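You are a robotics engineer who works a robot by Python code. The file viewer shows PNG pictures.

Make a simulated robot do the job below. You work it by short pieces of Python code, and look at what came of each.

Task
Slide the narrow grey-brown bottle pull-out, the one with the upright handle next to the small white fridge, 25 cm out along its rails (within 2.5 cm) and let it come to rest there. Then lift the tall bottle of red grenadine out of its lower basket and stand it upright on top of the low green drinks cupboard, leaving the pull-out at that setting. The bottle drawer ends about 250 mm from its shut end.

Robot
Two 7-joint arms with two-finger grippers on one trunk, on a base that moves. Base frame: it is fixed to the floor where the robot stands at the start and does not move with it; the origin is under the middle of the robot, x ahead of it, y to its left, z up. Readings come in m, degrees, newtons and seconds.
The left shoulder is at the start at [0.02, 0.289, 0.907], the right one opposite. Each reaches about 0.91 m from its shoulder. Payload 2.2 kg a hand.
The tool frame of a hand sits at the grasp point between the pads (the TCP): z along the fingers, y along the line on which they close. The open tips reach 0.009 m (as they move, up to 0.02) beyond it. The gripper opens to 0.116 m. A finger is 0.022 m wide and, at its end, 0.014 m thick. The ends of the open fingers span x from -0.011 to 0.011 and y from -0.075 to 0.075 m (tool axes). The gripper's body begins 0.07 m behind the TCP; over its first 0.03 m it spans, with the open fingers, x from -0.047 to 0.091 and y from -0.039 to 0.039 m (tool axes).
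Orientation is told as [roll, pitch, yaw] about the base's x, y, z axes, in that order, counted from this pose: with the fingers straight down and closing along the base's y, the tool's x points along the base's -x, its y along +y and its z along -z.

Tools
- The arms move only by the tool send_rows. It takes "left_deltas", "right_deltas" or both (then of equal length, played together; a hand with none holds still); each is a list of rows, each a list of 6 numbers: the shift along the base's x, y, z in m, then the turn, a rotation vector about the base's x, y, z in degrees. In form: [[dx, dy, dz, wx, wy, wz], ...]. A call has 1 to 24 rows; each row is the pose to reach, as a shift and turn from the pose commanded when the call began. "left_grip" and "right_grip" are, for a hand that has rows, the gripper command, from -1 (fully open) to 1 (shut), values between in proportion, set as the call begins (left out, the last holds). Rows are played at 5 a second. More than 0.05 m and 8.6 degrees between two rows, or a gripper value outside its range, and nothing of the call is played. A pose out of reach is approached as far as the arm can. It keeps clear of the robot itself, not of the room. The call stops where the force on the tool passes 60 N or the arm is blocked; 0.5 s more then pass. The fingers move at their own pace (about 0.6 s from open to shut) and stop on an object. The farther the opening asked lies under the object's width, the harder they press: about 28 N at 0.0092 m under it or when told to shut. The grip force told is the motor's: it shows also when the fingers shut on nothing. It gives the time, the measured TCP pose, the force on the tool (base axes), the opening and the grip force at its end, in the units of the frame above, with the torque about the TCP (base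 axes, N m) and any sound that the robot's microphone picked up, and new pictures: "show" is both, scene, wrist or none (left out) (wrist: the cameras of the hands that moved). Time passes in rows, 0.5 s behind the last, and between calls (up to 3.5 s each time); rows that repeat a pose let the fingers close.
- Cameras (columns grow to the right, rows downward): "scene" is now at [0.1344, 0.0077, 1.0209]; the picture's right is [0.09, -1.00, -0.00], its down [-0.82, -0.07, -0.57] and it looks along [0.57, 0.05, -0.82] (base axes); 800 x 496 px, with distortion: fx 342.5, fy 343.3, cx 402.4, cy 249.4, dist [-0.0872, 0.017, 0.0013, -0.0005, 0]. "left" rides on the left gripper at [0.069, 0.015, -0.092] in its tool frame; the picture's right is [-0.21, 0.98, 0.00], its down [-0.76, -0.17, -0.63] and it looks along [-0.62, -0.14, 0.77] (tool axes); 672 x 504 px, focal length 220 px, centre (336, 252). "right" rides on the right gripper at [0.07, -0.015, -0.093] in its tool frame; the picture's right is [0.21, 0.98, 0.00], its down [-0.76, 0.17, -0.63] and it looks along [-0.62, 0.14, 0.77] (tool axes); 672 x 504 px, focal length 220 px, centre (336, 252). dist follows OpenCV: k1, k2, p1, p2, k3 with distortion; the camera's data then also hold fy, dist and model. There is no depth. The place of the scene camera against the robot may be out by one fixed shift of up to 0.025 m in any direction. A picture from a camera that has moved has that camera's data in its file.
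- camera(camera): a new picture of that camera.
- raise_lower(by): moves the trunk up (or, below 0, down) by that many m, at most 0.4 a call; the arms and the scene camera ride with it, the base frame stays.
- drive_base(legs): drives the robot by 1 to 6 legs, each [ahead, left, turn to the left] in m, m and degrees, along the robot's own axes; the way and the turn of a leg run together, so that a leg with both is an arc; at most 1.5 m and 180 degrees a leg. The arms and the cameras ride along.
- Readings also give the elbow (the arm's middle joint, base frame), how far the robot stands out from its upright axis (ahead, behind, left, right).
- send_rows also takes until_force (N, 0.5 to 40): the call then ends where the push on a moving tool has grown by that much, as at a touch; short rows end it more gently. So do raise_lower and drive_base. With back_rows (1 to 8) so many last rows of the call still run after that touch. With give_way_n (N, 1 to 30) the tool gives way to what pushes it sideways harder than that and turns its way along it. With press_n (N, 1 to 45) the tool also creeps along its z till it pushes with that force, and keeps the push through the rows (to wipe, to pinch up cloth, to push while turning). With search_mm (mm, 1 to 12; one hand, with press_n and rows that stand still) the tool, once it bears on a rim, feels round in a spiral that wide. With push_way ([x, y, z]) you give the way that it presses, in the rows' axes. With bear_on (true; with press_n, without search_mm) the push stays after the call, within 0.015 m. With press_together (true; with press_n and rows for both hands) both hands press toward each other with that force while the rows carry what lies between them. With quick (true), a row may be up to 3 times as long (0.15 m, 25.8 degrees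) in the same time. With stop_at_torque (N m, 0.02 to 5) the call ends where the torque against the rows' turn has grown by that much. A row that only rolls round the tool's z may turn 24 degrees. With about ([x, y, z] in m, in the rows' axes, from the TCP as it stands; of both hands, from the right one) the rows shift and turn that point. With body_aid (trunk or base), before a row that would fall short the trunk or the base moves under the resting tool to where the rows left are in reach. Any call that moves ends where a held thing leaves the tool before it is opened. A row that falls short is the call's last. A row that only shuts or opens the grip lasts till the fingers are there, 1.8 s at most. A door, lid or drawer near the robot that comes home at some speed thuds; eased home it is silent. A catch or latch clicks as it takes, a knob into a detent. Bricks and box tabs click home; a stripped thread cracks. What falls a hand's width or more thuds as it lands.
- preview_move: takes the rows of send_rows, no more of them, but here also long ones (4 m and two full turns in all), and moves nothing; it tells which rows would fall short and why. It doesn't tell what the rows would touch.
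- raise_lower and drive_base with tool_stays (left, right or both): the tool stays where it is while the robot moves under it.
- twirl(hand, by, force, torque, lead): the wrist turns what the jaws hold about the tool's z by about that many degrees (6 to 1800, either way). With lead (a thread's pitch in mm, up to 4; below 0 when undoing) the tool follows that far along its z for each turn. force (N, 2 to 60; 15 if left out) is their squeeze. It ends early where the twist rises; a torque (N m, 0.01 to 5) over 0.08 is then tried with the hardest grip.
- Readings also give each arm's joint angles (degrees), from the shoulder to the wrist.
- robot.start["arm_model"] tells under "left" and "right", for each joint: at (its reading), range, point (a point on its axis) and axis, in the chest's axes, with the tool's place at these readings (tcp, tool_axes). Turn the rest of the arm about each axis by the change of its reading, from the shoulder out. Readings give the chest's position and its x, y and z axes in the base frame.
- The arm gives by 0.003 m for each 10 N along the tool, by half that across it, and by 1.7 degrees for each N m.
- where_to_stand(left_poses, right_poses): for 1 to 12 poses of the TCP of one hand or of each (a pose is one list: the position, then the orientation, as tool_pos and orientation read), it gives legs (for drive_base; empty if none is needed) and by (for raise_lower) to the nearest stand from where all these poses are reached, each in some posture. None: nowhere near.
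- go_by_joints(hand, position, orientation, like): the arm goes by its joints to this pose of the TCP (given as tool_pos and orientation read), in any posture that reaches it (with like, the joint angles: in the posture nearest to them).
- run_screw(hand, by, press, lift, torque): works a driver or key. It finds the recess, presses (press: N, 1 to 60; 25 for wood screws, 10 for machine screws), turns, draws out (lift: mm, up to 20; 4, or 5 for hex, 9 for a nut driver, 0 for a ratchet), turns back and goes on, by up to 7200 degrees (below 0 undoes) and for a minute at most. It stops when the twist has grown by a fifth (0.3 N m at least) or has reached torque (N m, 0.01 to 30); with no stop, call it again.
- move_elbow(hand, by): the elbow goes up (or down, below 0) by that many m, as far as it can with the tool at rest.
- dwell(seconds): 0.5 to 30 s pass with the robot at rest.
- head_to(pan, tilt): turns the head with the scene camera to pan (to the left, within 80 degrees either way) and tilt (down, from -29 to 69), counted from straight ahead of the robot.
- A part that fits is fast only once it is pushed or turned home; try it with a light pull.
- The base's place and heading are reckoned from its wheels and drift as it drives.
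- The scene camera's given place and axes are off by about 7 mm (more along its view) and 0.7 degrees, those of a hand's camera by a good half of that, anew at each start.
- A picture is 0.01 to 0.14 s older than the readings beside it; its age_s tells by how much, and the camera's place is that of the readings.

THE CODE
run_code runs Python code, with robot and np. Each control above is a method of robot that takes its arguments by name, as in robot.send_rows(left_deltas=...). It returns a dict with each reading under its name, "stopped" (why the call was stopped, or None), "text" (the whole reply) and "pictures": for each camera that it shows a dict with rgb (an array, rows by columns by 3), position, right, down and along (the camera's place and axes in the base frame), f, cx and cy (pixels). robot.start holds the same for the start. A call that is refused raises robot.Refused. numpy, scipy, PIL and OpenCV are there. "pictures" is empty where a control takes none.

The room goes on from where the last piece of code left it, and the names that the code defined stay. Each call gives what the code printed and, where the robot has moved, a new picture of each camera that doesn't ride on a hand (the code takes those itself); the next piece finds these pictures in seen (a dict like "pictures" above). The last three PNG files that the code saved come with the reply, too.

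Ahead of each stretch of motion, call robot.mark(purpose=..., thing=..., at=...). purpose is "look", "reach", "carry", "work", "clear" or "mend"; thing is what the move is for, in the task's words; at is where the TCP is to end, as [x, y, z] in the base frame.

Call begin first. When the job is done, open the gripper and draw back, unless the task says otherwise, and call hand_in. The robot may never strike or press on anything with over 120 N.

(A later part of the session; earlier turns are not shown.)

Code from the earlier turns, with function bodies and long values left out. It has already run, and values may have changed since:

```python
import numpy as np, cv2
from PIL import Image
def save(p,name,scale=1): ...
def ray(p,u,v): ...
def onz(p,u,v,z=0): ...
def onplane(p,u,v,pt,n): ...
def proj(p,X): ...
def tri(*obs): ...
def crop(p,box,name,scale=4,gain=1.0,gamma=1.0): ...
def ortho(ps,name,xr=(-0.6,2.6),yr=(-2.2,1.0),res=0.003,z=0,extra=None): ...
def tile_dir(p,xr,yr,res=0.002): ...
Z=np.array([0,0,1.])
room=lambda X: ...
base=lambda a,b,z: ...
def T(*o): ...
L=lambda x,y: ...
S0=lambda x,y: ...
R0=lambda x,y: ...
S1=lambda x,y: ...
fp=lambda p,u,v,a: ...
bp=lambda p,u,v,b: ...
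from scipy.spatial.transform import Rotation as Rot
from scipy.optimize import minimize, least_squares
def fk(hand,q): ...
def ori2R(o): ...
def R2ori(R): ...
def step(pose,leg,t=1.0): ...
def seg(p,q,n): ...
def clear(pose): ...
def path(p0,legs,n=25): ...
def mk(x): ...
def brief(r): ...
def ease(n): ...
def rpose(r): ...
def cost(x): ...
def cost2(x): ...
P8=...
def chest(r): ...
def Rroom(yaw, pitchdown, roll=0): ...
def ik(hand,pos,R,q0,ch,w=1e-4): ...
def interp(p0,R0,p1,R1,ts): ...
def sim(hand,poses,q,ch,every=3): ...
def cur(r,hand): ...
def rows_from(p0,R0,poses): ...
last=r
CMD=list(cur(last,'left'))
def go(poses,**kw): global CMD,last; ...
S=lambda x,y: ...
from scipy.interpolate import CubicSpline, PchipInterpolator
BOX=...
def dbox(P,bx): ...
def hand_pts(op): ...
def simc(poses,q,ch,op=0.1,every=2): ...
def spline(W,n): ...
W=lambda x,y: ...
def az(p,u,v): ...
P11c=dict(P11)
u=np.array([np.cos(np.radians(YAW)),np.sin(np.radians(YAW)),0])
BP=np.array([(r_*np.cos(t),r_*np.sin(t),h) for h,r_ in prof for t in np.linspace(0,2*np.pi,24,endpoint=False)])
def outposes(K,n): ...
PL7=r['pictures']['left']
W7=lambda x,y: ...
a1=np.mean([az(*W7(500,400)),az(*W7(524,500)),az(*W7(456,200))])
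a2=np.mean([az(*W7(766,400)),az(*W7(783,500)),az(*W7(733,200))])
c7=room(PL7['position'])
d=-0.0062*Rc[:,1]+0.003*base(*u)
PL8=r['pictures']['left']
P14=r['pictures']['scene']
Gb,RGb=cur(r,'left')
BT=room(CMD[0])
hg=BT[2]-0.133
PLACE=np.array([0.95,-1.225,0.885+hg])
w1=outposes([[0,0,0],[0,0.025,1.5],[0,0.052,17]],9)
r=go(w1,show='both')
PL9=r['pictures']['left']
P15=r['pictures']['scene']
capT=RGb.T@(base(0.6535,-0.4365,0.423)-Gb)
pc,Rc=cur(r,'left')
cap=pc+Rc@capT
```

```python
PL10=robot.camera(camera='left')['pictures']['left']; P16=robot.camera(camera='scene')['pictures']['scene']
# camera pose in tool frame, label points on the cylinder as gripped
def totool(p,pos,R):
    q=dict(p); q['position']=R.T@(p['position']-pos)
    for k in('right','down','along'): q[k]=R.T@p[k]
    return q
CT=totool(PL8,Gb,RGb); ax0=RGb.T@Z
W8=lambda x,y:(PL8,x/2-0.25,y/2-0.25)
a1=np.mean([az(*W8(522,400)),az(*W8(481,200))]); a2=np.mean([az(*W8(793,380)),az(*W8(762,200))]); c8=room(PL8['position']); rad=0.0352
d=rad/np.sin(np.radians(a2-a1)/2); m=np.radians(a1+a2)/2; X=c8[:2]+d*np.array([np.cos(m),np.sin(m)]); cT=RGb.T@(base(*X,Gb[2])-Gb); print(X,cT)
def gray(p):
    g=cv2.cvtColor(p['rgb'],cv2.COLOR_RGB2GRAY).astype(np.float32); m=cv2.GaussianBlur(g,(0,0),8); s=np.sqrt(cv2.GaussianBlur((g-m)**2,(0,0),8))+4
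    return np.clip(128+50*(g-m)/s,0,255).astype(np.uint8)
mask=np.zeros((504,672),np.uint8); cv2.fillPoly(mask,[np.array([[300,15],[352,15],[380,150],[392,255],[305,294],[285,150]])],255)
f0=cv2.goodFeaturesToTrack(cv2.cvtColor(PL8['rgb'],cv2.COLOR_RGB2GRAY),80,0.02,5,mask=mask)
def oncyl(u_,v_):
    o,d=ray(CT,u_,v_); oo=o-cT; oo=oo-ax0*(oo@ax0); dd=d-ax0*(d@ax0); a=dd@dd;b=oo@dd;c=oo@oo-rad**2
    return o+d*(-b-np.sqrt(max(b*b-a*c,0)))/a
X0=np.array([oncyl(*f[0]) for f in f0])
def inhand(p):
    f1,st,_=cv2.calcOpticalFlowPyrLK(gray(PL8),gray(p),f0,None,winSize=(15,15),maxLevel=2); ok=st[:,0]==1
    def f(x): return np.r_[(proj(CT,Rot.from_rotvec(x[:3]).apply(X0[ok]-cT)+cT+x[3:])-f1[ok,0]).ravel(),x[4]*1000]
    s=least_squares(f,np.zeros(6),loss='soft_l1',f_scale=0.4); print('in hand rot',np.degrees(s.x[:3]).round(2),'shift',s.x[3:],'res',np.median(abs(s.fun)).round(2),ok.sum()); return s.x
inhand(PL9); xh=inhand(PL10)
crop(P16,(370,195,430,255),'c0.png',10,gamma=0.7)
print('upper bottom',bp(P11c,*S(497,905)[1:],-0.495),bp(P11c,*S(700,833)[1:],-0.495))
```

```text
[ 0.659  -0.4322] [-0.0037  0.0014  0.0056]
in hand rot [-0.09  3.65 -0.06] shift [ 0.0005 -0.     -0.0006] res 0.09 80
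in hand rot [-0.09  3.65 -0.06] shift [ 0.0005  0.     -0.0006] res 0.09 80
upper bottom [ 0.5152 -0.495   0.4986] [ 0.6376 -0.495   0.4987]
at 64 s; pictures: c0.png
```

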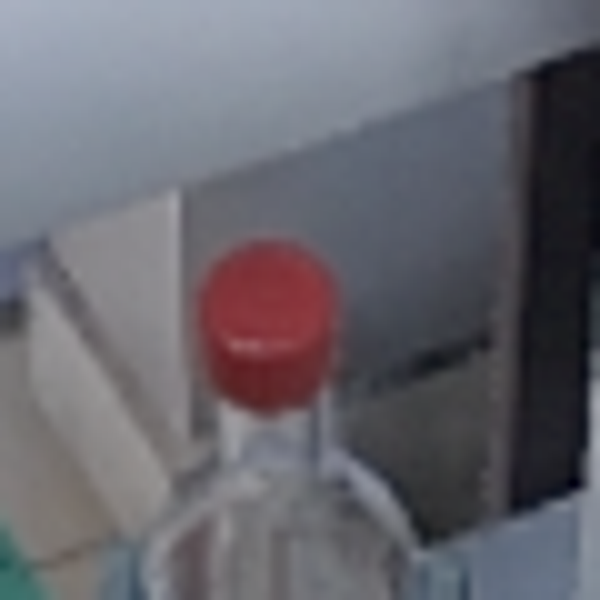

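```python
BOX['upper']=([0.513,-0.496,0.497],[1.0,-0.382,0.58])
walls=dict(near=([0.5,-0.496,0.12],[1,-0.491,0.204]),far=([0.5,-0.387,0.12],[1,-0.382,0.204]),upper=BOX['upper'],fridge=BOX['fridge'],front=BOX['front'])
BPT=((BP*[1.035,1.035,1]-[0,0,0.267-0.134])@RGb)   # tool frame, about the grip point
BPT=Rot.from_rotvec(xh[:3]).apply(BPT)+cT*0.6+xh[3:]
def Rk(yaw,pit,rho):
    uu=base(np.cos(np.radians(yaw)),np.sin(np.radians(yaw)),0); return Rot.from_rotvec(uu*np.radians(rho)).as_matrix()@Rroom(yaw,pit)
def spl(K,n):
    K=np.array(K,float); d=np.r_[0,np.cumsum(np.linalg.norm(np.diff(K*[1,1,1,0.002,0.002,0.002],axis=0),axis=1))]; f=PchipInterpolator(d/d[-1],K)
    return [(base(*w[:3]),Rk(*w[3:])) for w in f(n if not np.isscalar(n) else ease(n))]
off=np.array(last['left_tool_pos'])-CMD[0]; c1=room(CMD[0]); print(c1,room(off))
tt=np.linspace(0,1,23)[1:]; tt=ease(22)**1.25
w2=spl([[*c1,59,16,0],[0.643,-0.479,0.327,61,16,10],[0.641,-0.492,0.348,62,16,10],[0.634,-0.512,0.372,62,17,9],[0.612,-0.565,0.39,61,27,3],[0.585,-0.635,0.42,58,36.6,0]],tt)
for p,R in [tuple(CMD)]+w2:
    P=room(BPT@R.T+p+off); print(room(p),{k:round(float(dbox(P,b).min()),3) for k,b in walls.items()})
q=simc(w2,last['left_joint angles'],chest(last),op=0.07,every=3)
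print(robot.preview_move(left_deltas=rows_from(*CMD,w2))['text'])
```

```text
[ 0.6385 -0.4724  0.3141] [-0.0025  0.0001  0.0001]
[ 0.6385 -0.4724  0.3141] {'near': 0.01, 'far': 0.021, 'upper': 0.026, 'fridge': 0.039, 'front': 0.083}
[ 0.6392 -0.4728  0.3149] {'near': 0.012, 'far': 0.02, 'upper': 0.026, 'fridge': 0.037, 'front': 0.084}
[ 0.6403 -0.4735  0.3166] {'near': 0.013, 'far': 0.018, 'upper': 0.024, 'fridge': 0.035, 'front': 0.086}
[ 0.6416 -0.4748  0.3192] {'near': 0.015, 'far': 0.016, 'upper': 0.022, 'fridge': 0.032, 'front': 0.088}
[ 0.6426 -0.4768  0.3229] {'near': 0.016, 'far': 0.016, 'upper': 0.019, 'fridge': 0.029, 'front': 0.088}
[ 0.643  -0.4795  0.328 ] {'near': 0.015, 'far': 0.019, 'upper': 0.017, 'fridge': 0.027, 'front': 0.086}
[ 0.6425 -0.4839  0.3355] {'near': 0.015, 'far': 0.027, 'upper': 0.015, 'fridge': 0.026, 'front': 0.086}
[ 0.6414 -0.4899  0.345 ] {'near': 0.01, 'far': 0.037, 'upper': 0.02, 'fridge': 0.024, 'front': 0.084}
[ 0.6398 -0.4965  0.3545] {'near': 0.014, 'far': 0.049, 'upper': 0.022, 'fridge': 0.023, 'front': 0.083}
[ 0.6371 -0.504   0.3646] {'near': 0.024, 'far': 0.061, 'upper': 0.026, 'fridge': 0.024, 'front': 0.08}
[ 0.6338 -0.5127  0.3724] {'near': 0.034, 'far': 0.073, 'upper': 0.032, 'fridge': 0.027, 'front': 0.077}
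[ 0.6298 -0.5228  0.3772] {'near': 0.041, 'far': 0.086, 'upper': 0.037, 'fridge': 0.031, 'front': 0.074}
[ 0.625  -0.5342  0.381 ] {'near': 0.048, 'far': 0.1, 'upper': 0.042, 'fridge': 0.036, 'front': 0.07}
[ 0.6198 -0.5462  0.3843] {'near': 0.052, 'far': 0.116, 'upper': 0.048, 'fridge': 0.041, 'front': 0.066}
[ 0.6147 -0.5584  0.3877] {'near': 0.056, 'far': 0.133, 'upper': 0.054, 'fridge': 0.046, 'front': 0.065}
[ 0.6099 -0.5702  0.392 ] {'near': 0.064, 'far': 0.149, 'upper': 0.061, 'fridge': 0.051, 'front': 0.067}
[ 0.6054 -0.5815  0.3964] {'near': 0.075, 'far': 0.165, 'upper': 0.068, 'fridge': 0.055, 'front': 0.071}
[ 0.6011 -0.5925  0.4009] {'near': 0.087, 'far': 0.18, 'upper': 0.075, 'fridge': 0.06, 'front': 0.077}
[ 0.5971 -0.6029  0.4054] {'near': 0.1, 'far': 0.194, 'upper': 0.081, 'fridge': 0.063, 'front': 0.084}
[ 0.5934 -0.6125  0.4096] {'near': 0.111, 'far': 0.207, 'upper': 0.088, 'fridge': 0.067, 'front': 0.088}
[ 0.5902 -0.6212  0.4135] {'near': 0.122, 'far': 0.219, 'upper': 0.093, 'fridge': 0.07, 'front': 0.093}
[ 0.5873 -0.6287  0.417 ] {'near': 0.132, 'far': 0.229, 'upper': 0.099, 'fridge': 0.073, 'front': 0.098}
[ 0.585 -0.635  0.42 ] {'near': 0.14, 'far': 0.237, 'upper': 0.104, 'fridge': 0.075, 'front': 0.102}
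[ 0.642 -0.475  0.319] [ 56  21  40  53   8  73 -30] 0.0 elb [ 0.41 -0.63  0.68] {'front': (0.058, 0.049), 'fridge': (0.095, 0.009), 'upper': (0.078, 0.107), 'lower': (0.183, 0.075)}
[ 0.643 -0.484  0.336] [ 59  22  40  58  11  77 -35] 0.0 elb [ 0.42 -0.62  0.7 ] {'front': (0.057, 0.056), 'fridge': (0.087, 0.007), 'upper': (0.078, 0.094), 'lower': (0.204, 0.096)}
[ 0.637 -0.504  0.365] [ 64  24  40  69  12  84 -36] 0.0 elb [ 0.43 -0.61  0.73] {'front': (0.047, 0.057), 'fridge': (0.091, 0.008), 'upper': (0.079, 0.075), 'lower': (0.24, 0.132)}
[ 0.625 -0.534  0.381] [ 67  27  42  80  12  87 -34] 0.0 elb [ 0.42 -0.59  0.75] {'front': (0.036, 0.048), 'fridge': (0.103, 0.017), 'upper': (0.086, 0.08), 'lower': (0.28, 0.166)}
[ 0.61  -0.57   0.392] [ 70  30  43  91  13  87 -32] 0.0 elb [ 0.42 -0.57  0.77] {'front': (0.029, 0.056), 'fridge': (0.119, 0.032), 'upper': (0.098, 0.096), 'lower': (0.322, 0.181)}
[ 0.597 -0.603  0.405] [ 72  32  44 100  14  88 -32] 0.0 elb [ 0.41 -0.56  0.78] {'front': (0.027, 0.07), 'fridge': (0.133, 0.045), 'upper': (0.113, 0.111), 'lower': (0.358, 0.202)}
[ 0.587 -0.629  0.417] [ 73  33  45 105  15  89 -32] 0.0 elb [ 0.41 -0.56  0.79] {'front': (0.026, 0.085), 'fridge': (0.144, 0.055), 'upper': (0.124, 0.121), 'lower': (0.386, 0.222)}
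[ 0.585 -0.635  0.42 ] [ 74  33  45 107  16  90 -32] 0.0 elb [ 0.41 -0.56  0.79] {'front': (0.025, 0.089), 'fridge': (0.146, 0.057), 'upper': (0.127, 0.124), 'lower': (0.393, 0.227)}
every row is in reach
at 64 s; pictures: scene
```

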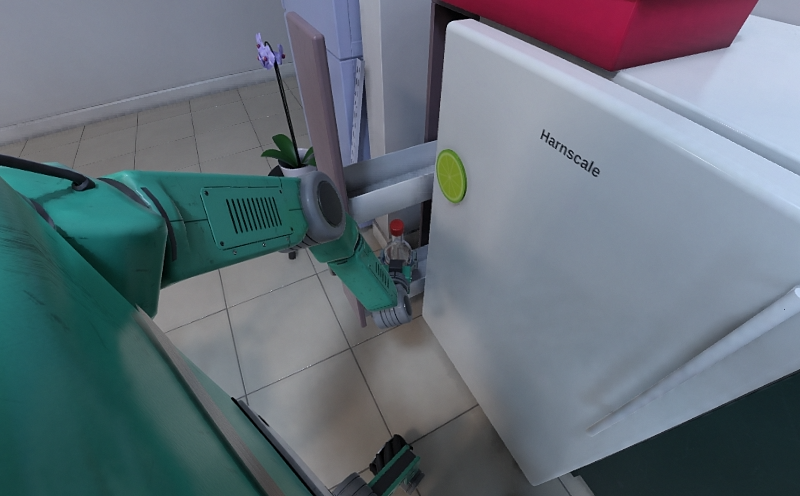

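```python
w2=spl([[*c1,59,16,0],[0.635,-0.479,0.327,61,16,10],[0.632,-0.4905,0.348,62,16,10],[0.626,-0.511,0.370,62,17,9],[0.607,-0.565,0.379,61,27,3],[0.585,-0.635,0.385,58,36,0]],tt)
print(min(min(dbox(room(BPT@R.T+p+off),b).min() for b in walls.values()) for p,R in w2))
r=go(w2,show='both'); PL11=r['pictures']['left']; P17=r['pictures']['scene']
crop(PL11,(0,0,672,504),'l.png',2,gamma=0.7); crop(P17,(230,0,480,340),'c0.png',4,gamma=0.7)
xh=inhand(PL11); pc,Rc=cur(r,'left'); print('axis',room(Rc@Rot.from_rotvec(xh[:3]).apply(ax0)))
```

```text
0.011546258732041625
stopped None | tcp [ 0.5815 -0.6358  0.3853] [0.7, -53.7, 92.1] F [-0.2  0.8 -9. ] M [0.04, 0.05, -0.02] open 0.0695 27.9 
  q [69.7, 31.2, 44.7, 101.9, 13.8, 88.4, -30.7] elb [ 0.4151 -0.5725  0.765 ] chest z 0.8962 right [ 0.8659 -1.0742  0.9698]
in hand rot [-0.15  3.77 -0.11] shift [ 0.0005  0.     -0.0006] res 0.09 80
axis [0.0644 0.0947 0.9934]
at 68 s; pictures: scene, l.png, c0.png
```

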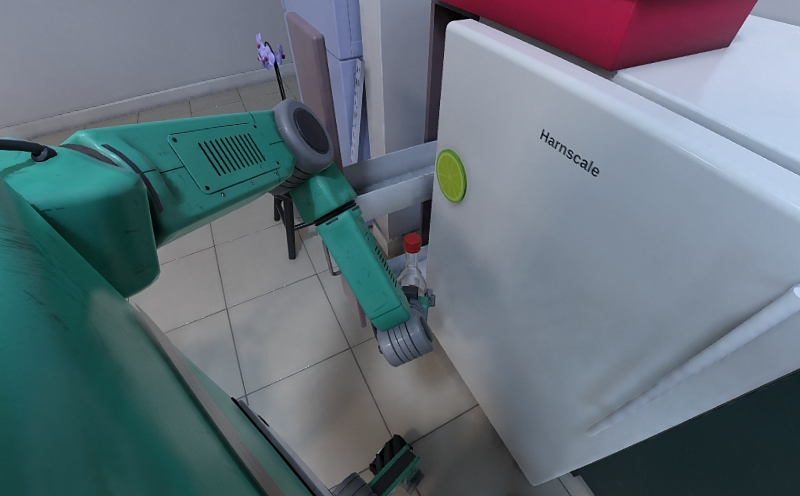

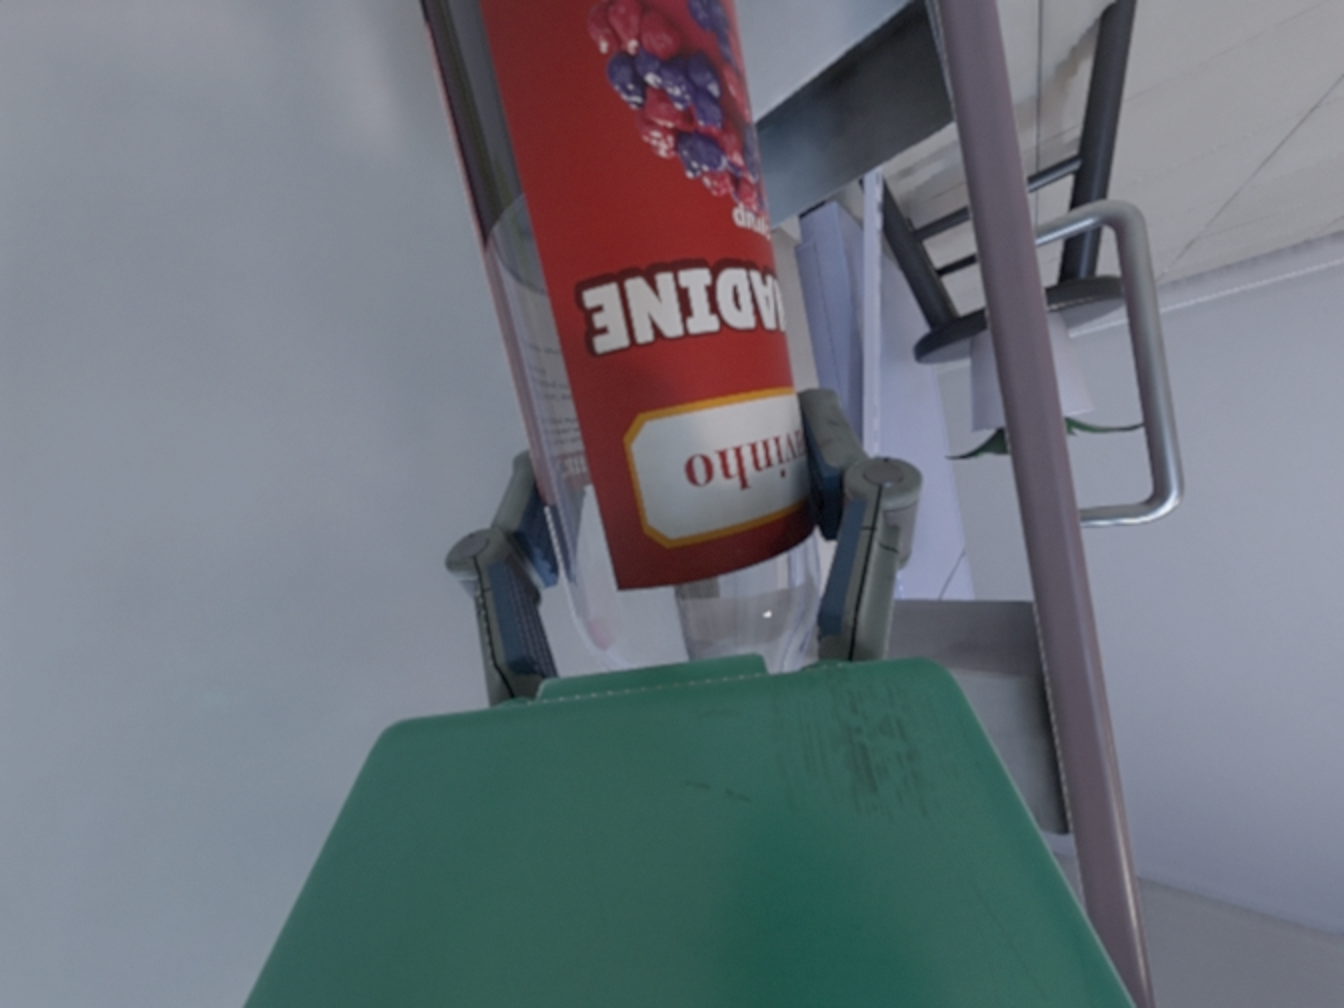

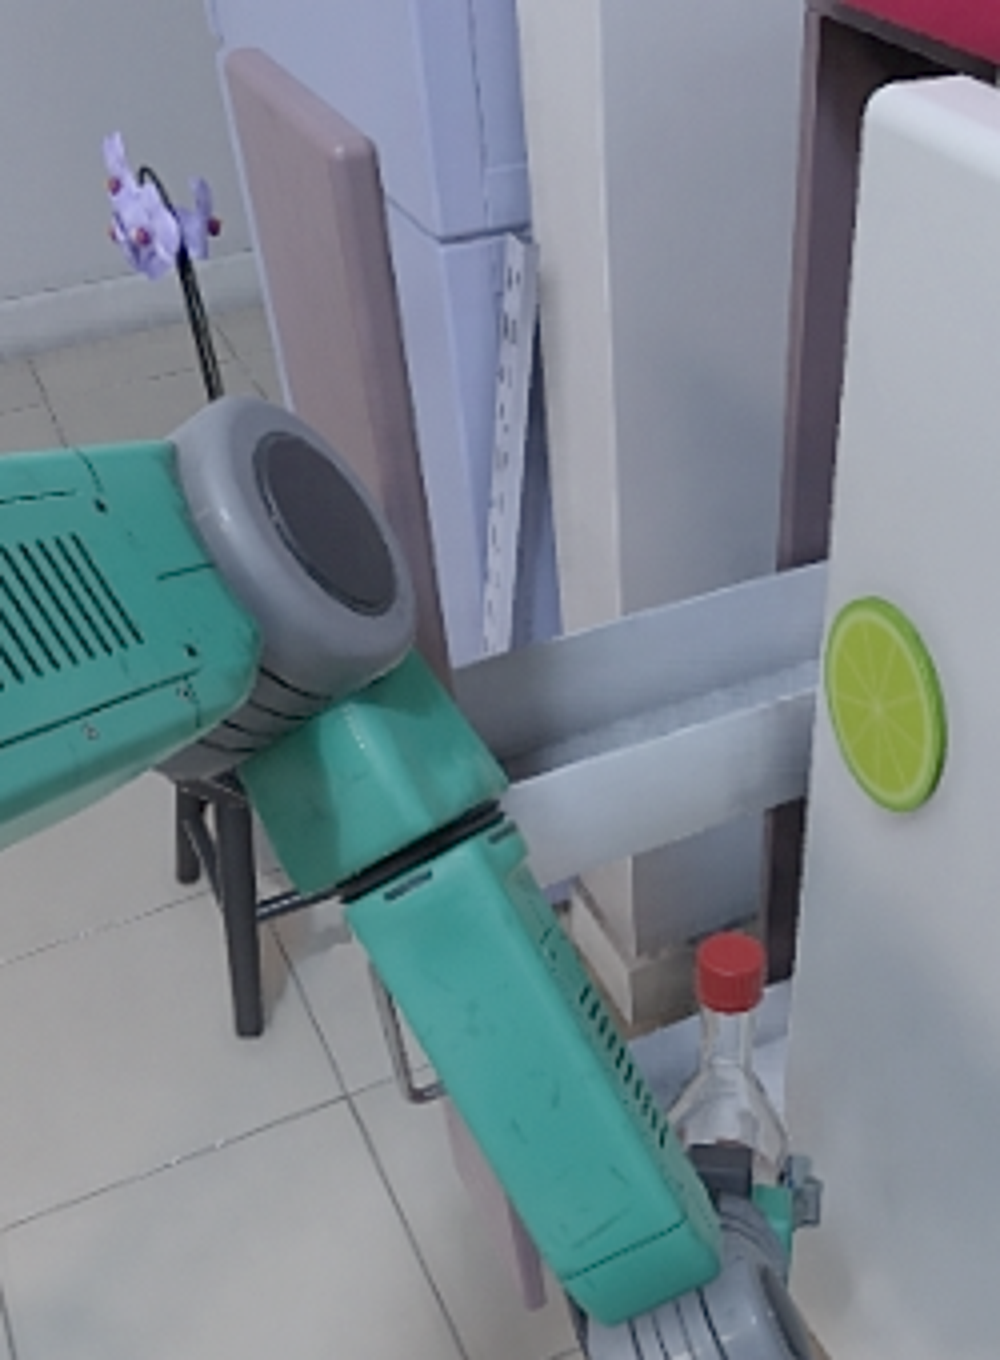

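```python
PLACE=np.array([0.93,-1.215,0.88+0.133])
robot.mark(purpose='carry',thing='tall bottle of red grenadine',at=[float(x) for x in base(*PLACE)])
z0=last['left_tool_pos'][2]
r=robot.raise_lower(by=0.39,tool_stays='right'); last=r; brief(r)
CMD[0]=CMD[0]+[0,0,r['left_tool_pos'][2]-z0]
w3=spl([[*room(CMD[0]),58,36,0],[0.59,-0.70,0.93,38,30,0],[0.60,-0.775,1.085,15,29.4,0]],13)
q=sim('left',w3,r['left_joint angles'],chest(r))
pv=robot.preview_move(left_deltas=rows_from(*CMD,w3))['text']; print(pv)
if r['stopped'] is None and pv.startswith('every row'):
    r=go(w3,show='both'); PL12=r['pictures']['left']; save(PL12,'l.png')
    xh=inhand(PL12); pc,Rc=cur(r,'left'); print('axis',room(Rc@Rot.from_rotvec(xh[:3]).apply(ax0)))
```

```text
stopped None
time_s 74.9
left_tool_pos [0.8411, -0.1868, 0.774]
left_orientation [0.6, -53.7, 92.1]
left_contact_force [0.5, 1.0, -9.5]
left_moment [0.1, 0.03, 0.01]
left_opening 0.0695
left_gripper_force 27.4
left_joint angles [69.8, 31.3, 44.5, 102.4, 13.6, 88.6, -30.5]
left_elbow [0.666, -0.2321, 1.1529]
right_tool_pos [1.3245, -0.3856, 0.9696]
right_joint angles [104.0, 19.7, 49.9, 84.6, 109.2, 57.2, -125.4]
right_elbow [1.3897, -0.6739, 1.3502]
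trunk travel left (down, up) [-0.431, 0.059]
robot x, y, heading [0.8623, -0.7514, 55.1]
stands out [0.619, 0.299, 0.543, 0.47]
chest position [0.8651, -0.7447, 1.2851]
[ 0.586 -0.658  0.832] [ 76  32  42 112  10  94 -33] 0.0 elb [ 0.42 -0.56  1.18] wr [ 0.48 -0.79  0.95]
[ 0.589 -0.694  0.917] [ 85  33  40 127   6  99 -39] 0.0 elb [ 0.43 -0.55  1.24] wr [ 0.45 -0.81  1.02]
[ 0.594 -0.734  1.004] [ 97  35  40 140   6  96 -47] 0.0 elb [ 0.42 -0.54  1.3 ] wr [ 0.43 -0.82  1.11]
[ 0.599 -0.768  1.071] [106  35  44 144  11  88 -54] 0.0217 elb [ 0.42 -0.54  1.35] wr [ 0.45 -0.82  1.16]
[ 0.6   -0.775  1.085] [108  35  45 144  13  85 -57] 0.0283 elb [ 0.41 -0.54  1.36] wr [ 0.45 -0.82  1.18]
left hand would fall short: row 11, 12, 13 (row 11: joint 4 at its end (1 is at the shoulder); short by 0.026 m and 4.0 degrees; the last pose is in reach with the trunk moved by -0.3 m; with body_aid the robot looks for a place from which the rows are in reach)
at 75 s; pictures: scene
```

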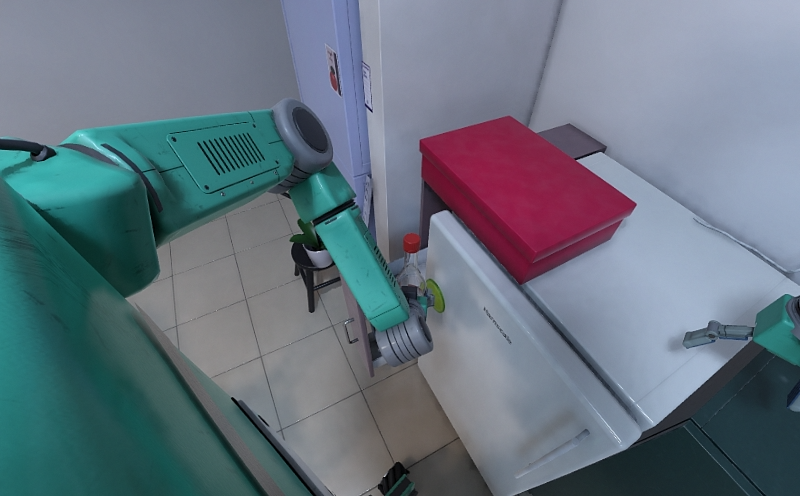

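```python
w3=spl([[*room(CMD[0]),58,36,0],[0.608,-0.705,0.95,49,30,0],[0.635,-0.80,1.06,38,29.4,0],[0.68,-0.885,1.08,26,29.4,0]],15)
q=sim('left',w3,last['left_joint angles'],chest(last))
pv=robot.preview_move(left_deltas=rows_from(*CMD,w3))['text']; print(pv)
if pv.startswith('every row'):
    r=go(w3,show='both'); PL12=r['pictures']['left']; save(PL12,'l.png')
    xh=inhand(PL12); pc,Rc=cur(r,'left'); print('axis',room(Rc@Rot.from_rotvec(xh[:3]).apply(ax0)))
```

```text
[ 0.592 -0.654  0.84 ] [ 76  32  45 112  14  96 -33] 0.0 elb [ 0.42 -0.56  1.18] wr [ 0.49 -0.8   0.95]
[ 0.604 -0.693  0.929] [ 84  31  47 124  17 104 -38] 0.0 elb [ 0.44 -0.56  1.23] wr [ 0.49 -0.83  1.03]
[ 0.621 -0.754  1.022] [ 92  27  55 133  25 109 -43] 0.0 elb [ 0.46 -0.58  1.28] wr [ 0.49 -0.88  1.12]
[ 0.647 -0.826  1.07 ] [ 96  19  62 133  31 109 -49] 0.0 elb [ 0.5  -0.62  1.31] wr [ 0.5  -0.93  1.17]
[ 0.68  -0.885  1.08 ] [ 97  13  65 128  31 103 -54] 0.0 elb [ 0.52 -0.65  1.32] wr [ 0.52 -0.96  1.18]
every row is in reach
stopped None | tcp [ 0.6769 -0.8853  1.0813] [0.1, -60.2, 60.9] F [-0.4  0.4 -8.6] M [0.06, -0.02, 0.0] open 0.0695 28.3 
  q [108.2, 6.9, 55.7, 129.9, 38.2, 96.8, -41.9] elb [ 0.5224 -0.6951  1.3832] chest z 1.2867 right [ 0.8661 -1.0752  0.9668]
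in hand rot [-0.17  3.71 -0.13] shift [ 0.0005  0.     -0.0005] res 0.08 80
axis [-0.0008  0.0022  1.    ]
at 79 s; pictures: scene, l.png
```

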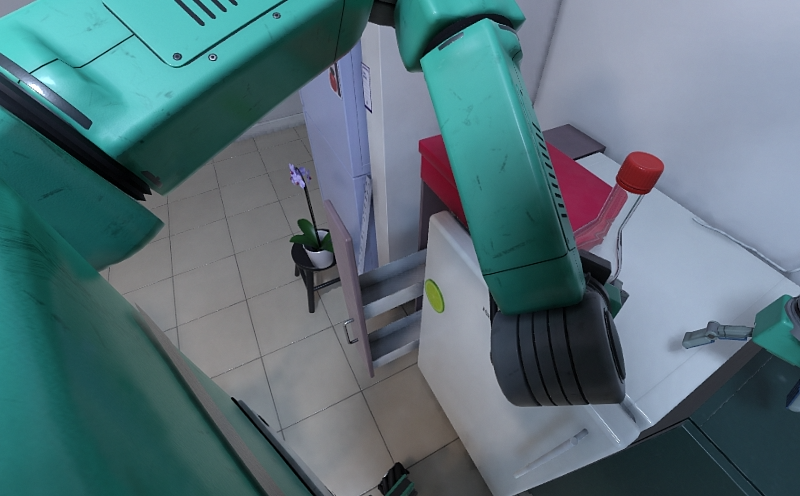

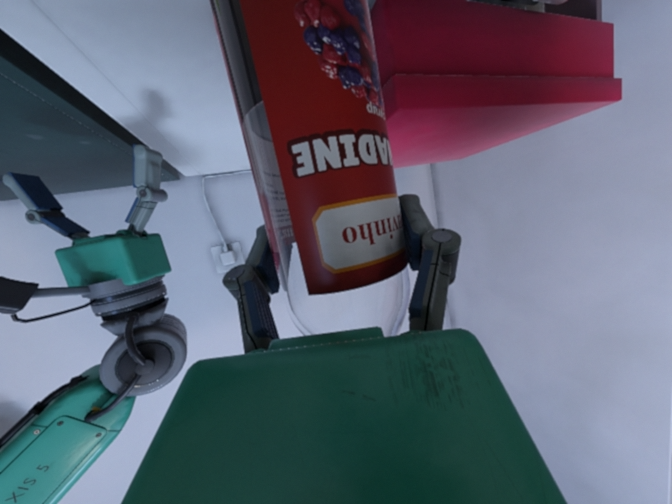

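```python
P18=r['pictures']['scene']
print('handle now',bp(P18,344.5,323,-0.4385),bp(P18,351,343,-0.4385),'before',bp(P8,414.5,289.5,-0.4385),bp(P8,414,310.5,-0.4385))
print('cupboard edge',bp(PL12,0,36,-1.095),bp(PL12,100,118,-1.095),'fridge edge',bp(PL12,0,29,-1.072))
p3=rpose(last); tgt=np.array([0.335,-1.32,np.radians(0)])
leg=least_squares(lambda x:step(p3,[x[0],x[1],x[2]*100])-tgt,[0,-0.2,-0.2]).x*[1,1,100]; leg=[round(float(v),3) for v in leg]; print(p3,leg)
print(min(clear(p+[0.012,-0.015,0.01]).min() for p in path(p3,[leg])))
robot.head_to(pan=-12,tilt=50)
r=robot.drive_base(legs=[leg]); last=r; brief(r); CMD=list(cur(r,'left')); print(room(CMD[0]),room(r['right_tool_pos']))
P19=r['pictures']['scene']; PL13=robot.camera(camera='left')['pictures']['left']; PR13=robot.camera(camera='right')['pictures']['right']
save(P19,'s.png',2); crop(PL13,(0,0,672,504),'l.png',2,gamma=0.7); crop(PR13,(0,0,672,504),'r.png',2,gamma=0.7)
```

```text
handle now [ 0.4564 -0.4385  0.4557] [ 0.4603 -0.4385  0.3138] before [ 0.7085 -0.4385  0.4499] [ 0.71   -0.4385  0.3168]
cupboard edge [ 0.8705 -1.095   0.8506] [ 0.9988 -1.095   0.861 ] fridge edge [ 0.8332 -1.072   0.8721]
[ 0.2773 -1.1096  0.3526] [0.02, -0.218, -20.2]
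0.05128426956454267
stopped None
time_s 82.9
left_tool_pos [1.3547, -0.5683, 1.0814]
left_orientation [0.9, -60.3, 40.8]
left_contact_force [0.5, -0.2, -8.0]
left_moment [0.05, -0.02, 0.02]
left_opening 0.0695
left_gripper_force 28.0
left_joint angles [108.3, 6.6, 55.8, 129.9, 38.5, 97.0, -42.0]
left_elbow [1.1518, -0.4228, 1.3881]
right_tool_pos [1.5888, -0.7003, 0.968]
right_joint angles [104.0, 19.7, 49.7, 84.6, 109.3, 57.0, -125.4]
right_elbow [1.5563, -0.9908, 1.3511]
trunk travel left (down, up) [-0.432, 0.058]
robot x, y, heading [1.0274, -0.8901, 35.7]
stands out [0.619, 0.311, 0.386, 0.474]
chest position [1.0384, -0.8869, 1.288]
[ 0.7859 -1.2412  1.0814] [ 0.9024 -1.4834  0.968 ]
at 83 s; pictures: scene, s.png, l.png, r.png
```

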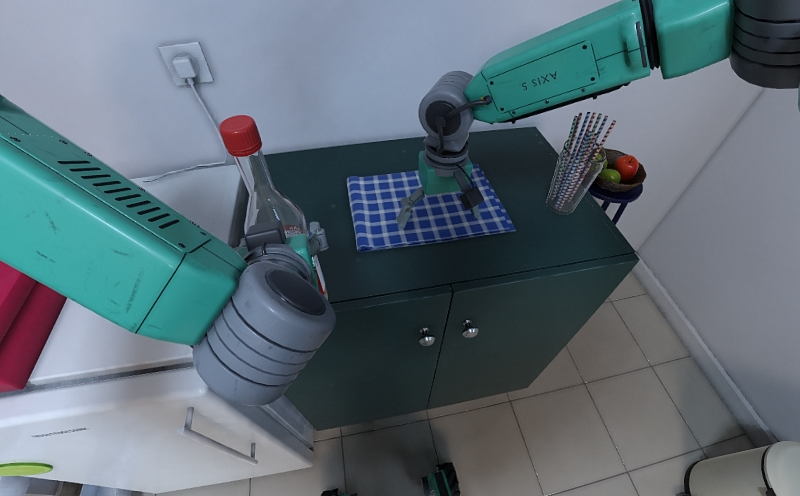

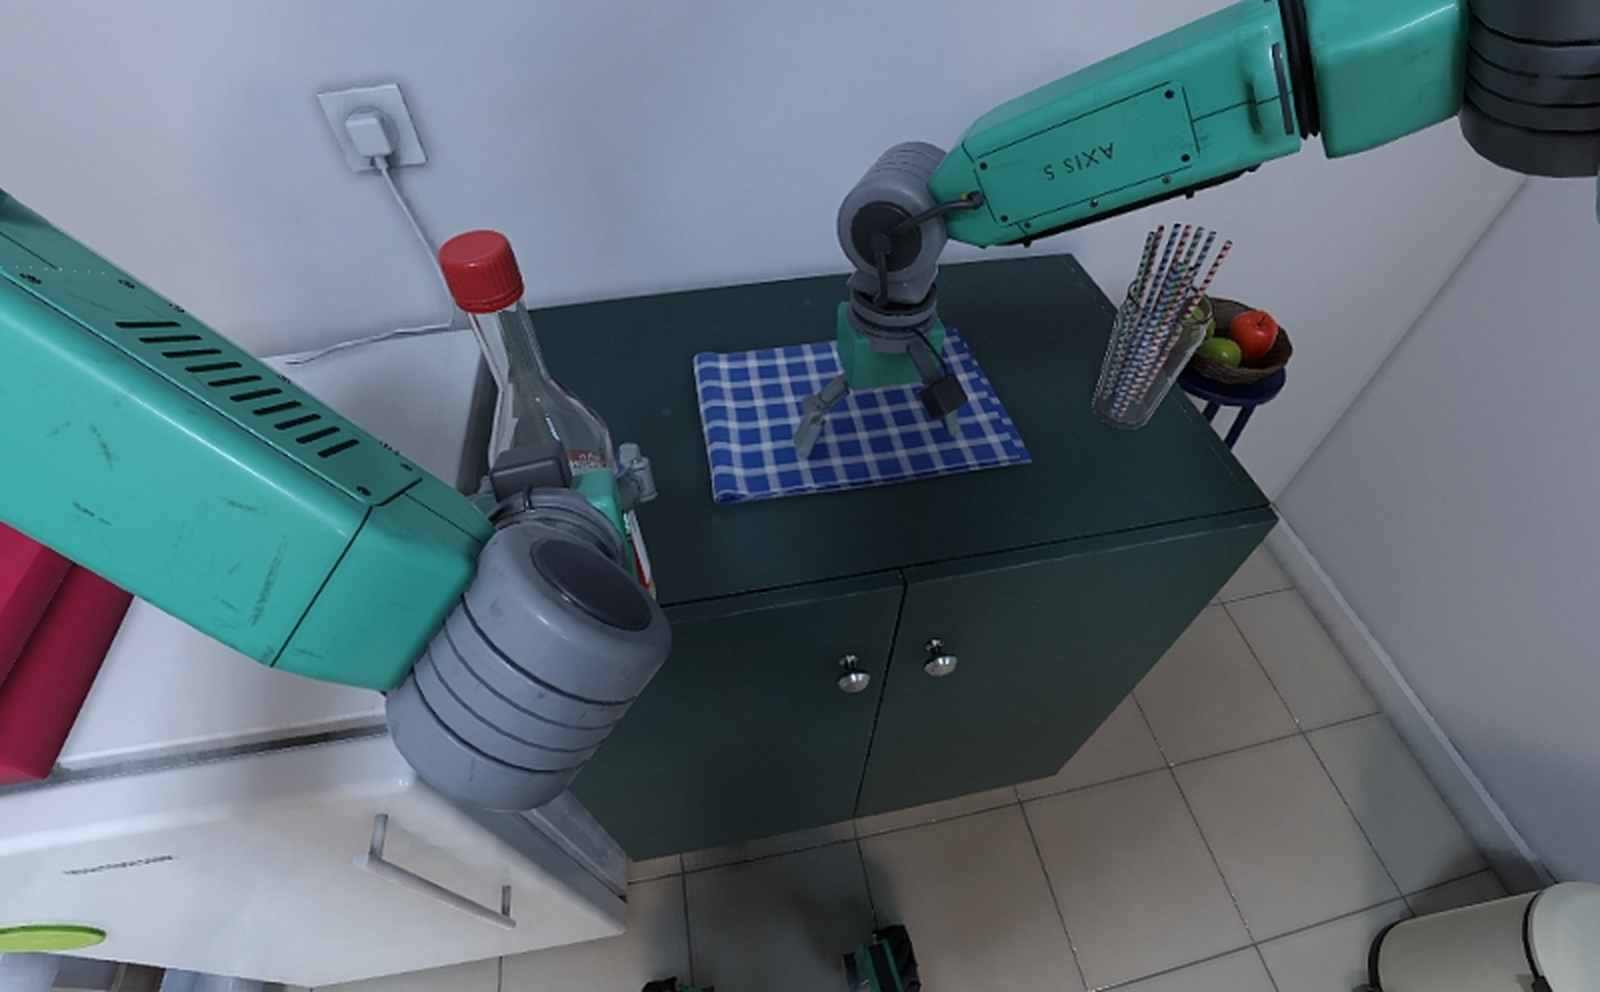

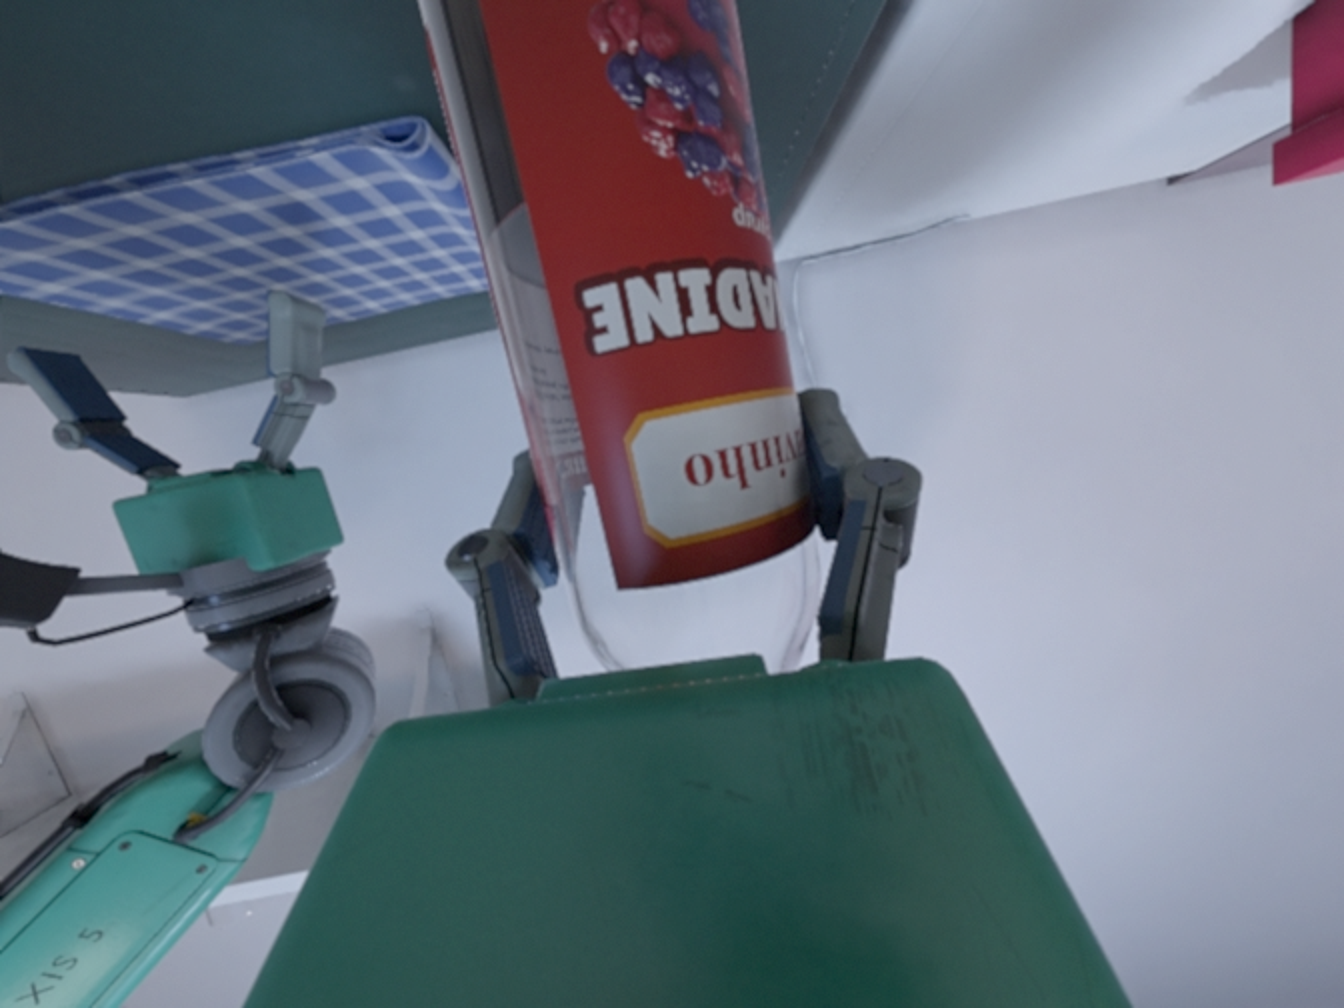

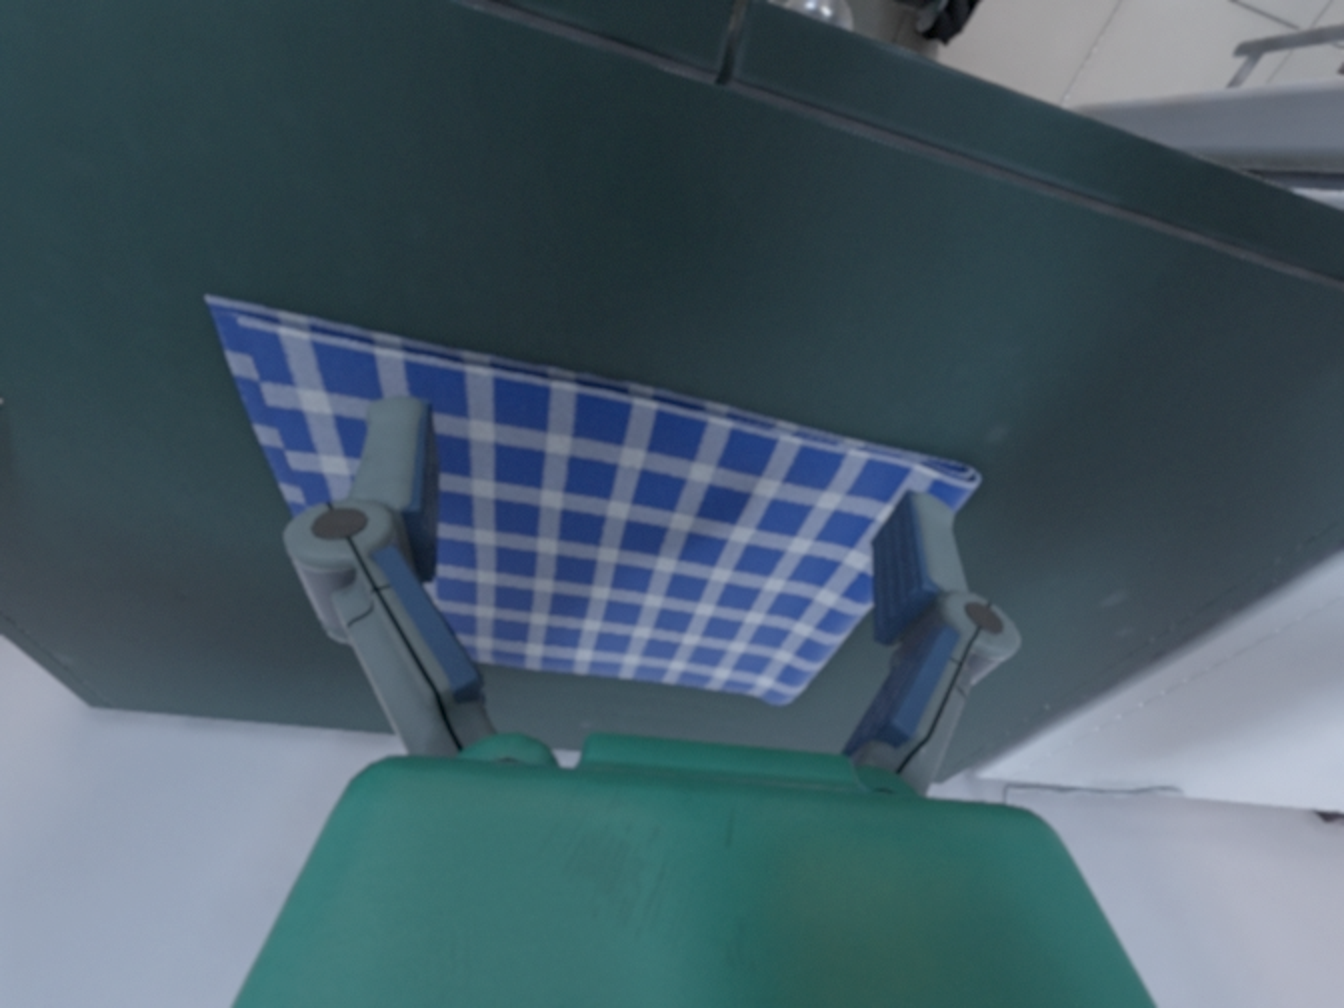

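```python
h=lambda p,x,y:(p,x/2-0.25,y/2-0.25)
print('towel corner',T(h(PL13,420,119),h(PR13,972,468)),T(h(PL13,420,119),h(PR13,972,468),h(P19,720,502)))
print('towel R',T(h(PR13,206,296),h(P19,1031,461)),'door gap',T(h(PR13,720,82),h(P19,903,569)),'far corner',T(h(PL13,186,397),h(PR13,92,707),h(P19,1071,254)))
zt=0.87
for nm,o in dict(left_edge=h(PL13,880,10),left2=h(PL13,790,215),front=h(PR13,1300,277),towel=h(PL13,425,120),towelfar=h(PR13,785,704)).items(): print(nm,room(onz(*o,zt)))
xh=inhand(PL13); axT=Rot.from_rotvec(xh[:3]).apply(ax0); print('axis',room(CMD[1]@axT))
```

```text
towel corner (array([ 0.9185, -1.3333,  0.8877]), array([0.0016, 0.0016])) (array([ 0.918 , -1.3355,  0.8883]), array([0.0032, 0.0012, 0.0031]))
towel R (array([ 0.9209, -1.6714,  0.8746]), array([0.0015, 0.0015])) door gap (array([ 0.8141, -1.4938,  0.8788]), array([0.0034, 0.0034])) far corner (array([ 1.3093, -1.9007,  0.8788]), array([0.0061, 0.002 , 0.0052]))
left_edge [ 0.9399 -1.0886  0.87  ]
left2 [ 1.1643 -1.0751  0.87  ]
front [ 0.816  -1.2501  0.87  ]
towel [ 0.9471 -1.3404  0.87  ]
towelfar [ 1.1849 -1.3165  0.87  ]
in hand rot [-0.13  3.72 -0.11] shift [ 0.0005  0.     -0.0005] res 0.09 80
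axis [-0.001  -0.0045  1.    ]
at 83 s; pictures: none, as the robot has not moved
```

```python
PLACE=np.array([0.935,-1.215,1.008])
robot.mark(purpose='carry',thing='tall bottle of red grenadine',at=[float(x) for x in base(*PLACE)])
Rup=Rot.from_rotvec(np.cross(CMD[1]@axT,Z)).as_matrix()@CMD[1]
w4=interp(*CMD,base(*(PLACE+[0,0,0.02])),Rup,ease(10))
w4=[(p+Z*0.04*t*(1-t),R) for (p,R),t in zip(w4,ease(10))]
pv=robot.preview_move(left_deltas=rows_from(*CMD,w4))['text']; print(pv)
if pv.startswith('every row'):
    r=go(w4); pc,Rc=cur(r,'left'); axn=Rc@axT; print('axis',room(axn))
    if r['stopped'] is None and axn[2]>0.9995:
        r=go(interp(*CMD,CMD[0]-0.036*Z,CMD[1],np.linspace(0,1,15)[1:]),until_force=4,show='both')
        PL14=r['pictures']['left']; P20=r['pictures']['scene']; PR14=robot.camera(camera='right')['pictures']['right']
        xh=inhand(PL14); pc,Rc=cur(r,'left'); print('axis',room(Rc@Rot.from_rotvec(xh[:3]).apply(ax0)))
        crop(PR14,(0,0,672,504),'r.png',2,gamma=0.7)
```

```text
every row is in reach
stopped None | tcp [ 0.9357 -1.2121  1.0253] [0.7, -60.1, 40.9] F [-0.2 -0.2 -9.2] M [0.03, 0.03, -0.01] open 0.0695 28.5 
  q [103.6, 10.4, 47.8, 105.7, 29.6, 74.2, -51.4] elb [ 0.707  -0.9822  1.3518] chest z 1.2873 right [ 0.9027 -1.4815  0.9679]
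axis [ 0.0023 -0.0024  1.    ]
stopped stopped in row 6 (left hand): the force on the tool changed by as much as was asked; the commanded pose now lies on the row's line, as far along as the tool got | tcp [ 0.9351 -1.2132  1.0176] [0.6, -60.2, 40.9] F [ -0.2  -1.  -10.4] M [0.03, -0.03, -0.02] open 0.0695 28.1 
  q [102.8, 9.9, 47.4, 105.0, 29.1, 74.2, -50.8] elb [ 0.7082 -0.9862  1.3473] chest z 1.2873 right [ 0.9024 -1.4816  0.9679]
  * stopped in row 6 (left hand) the force on the tool changed by as much as was asked; the commanded pose now lies on the row's line, as far along as the tool got
in hand rot [-0.15  3.74 -0.13] shift [ 0.0005  0.     -0.0005] res 0.09 80
axis [ 0.0009 -0.0016  1.    ]
at 87 s; pictures: scene, r.png
```

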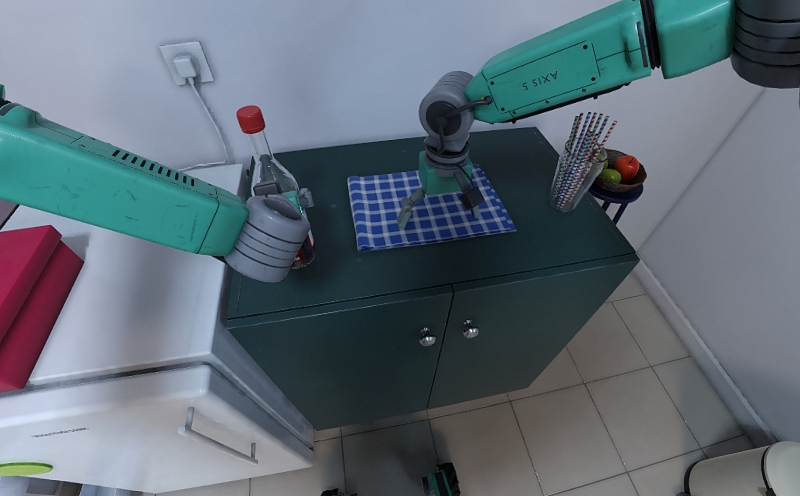

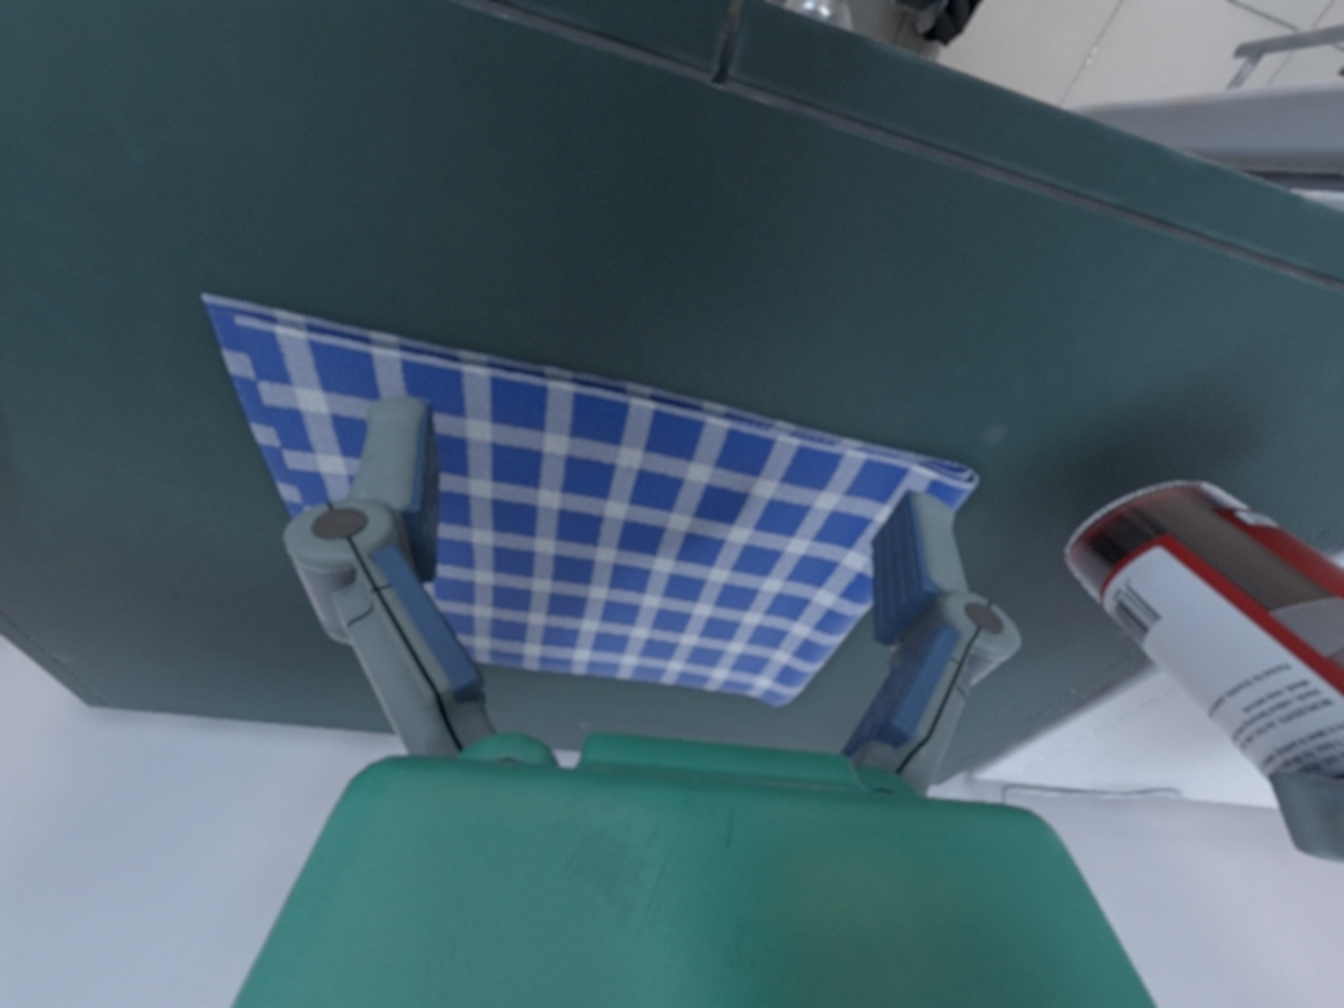

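```python
print(last['text'][:400])
cc=pc+Rc@(cT*0.6)
im=cv2.resize(PR14['rgb'],None,fx=6,fy=6,interpolation=cv2.INTER_CUBIC); im=(255*(im/255.)**0.6).astype(np.uint8)
for zz,col in ((0.875,(255,255,0)),(0.885,(0,255,0))):
    ring=np.array([[cc[0]+0.035*np.cos(t),cc[1]+0.035*np.sin(t),zz] for t in np.linspace(0,6.283,60)])
    cv2.polylines(im,[((proj(PR14,ring)+0.5)*6).astype(np.int32)],True,col,1)
Image.fromarray(im[180*6:360*6,470*6:]).save('c0.png')
```

```text
time_s: 86.9
left_tool_pos: [1.4611, -0.46, 1.0176]
left_orientation: [0.6, -60.2, 40.9]
left_contact_force: [0.4, -1.0, -10.4]
left_moment: [0.03, -0.03, -0.02]
left_opening: 0.0695
left_gripper_force: 28.1
left_joint angles: [102.8, 9.9, 47.4, 105.0, 29.1, 74.2, -50.8]
left_elbow: [1.1451, -0.4036, 1.3473]
right_tool_pos: [1.5878, -0.6988, 0.9679]
right_orientation: [0.1, 0.3, 35.8]
right_contac
at 87 s; pictures: c0.png
```

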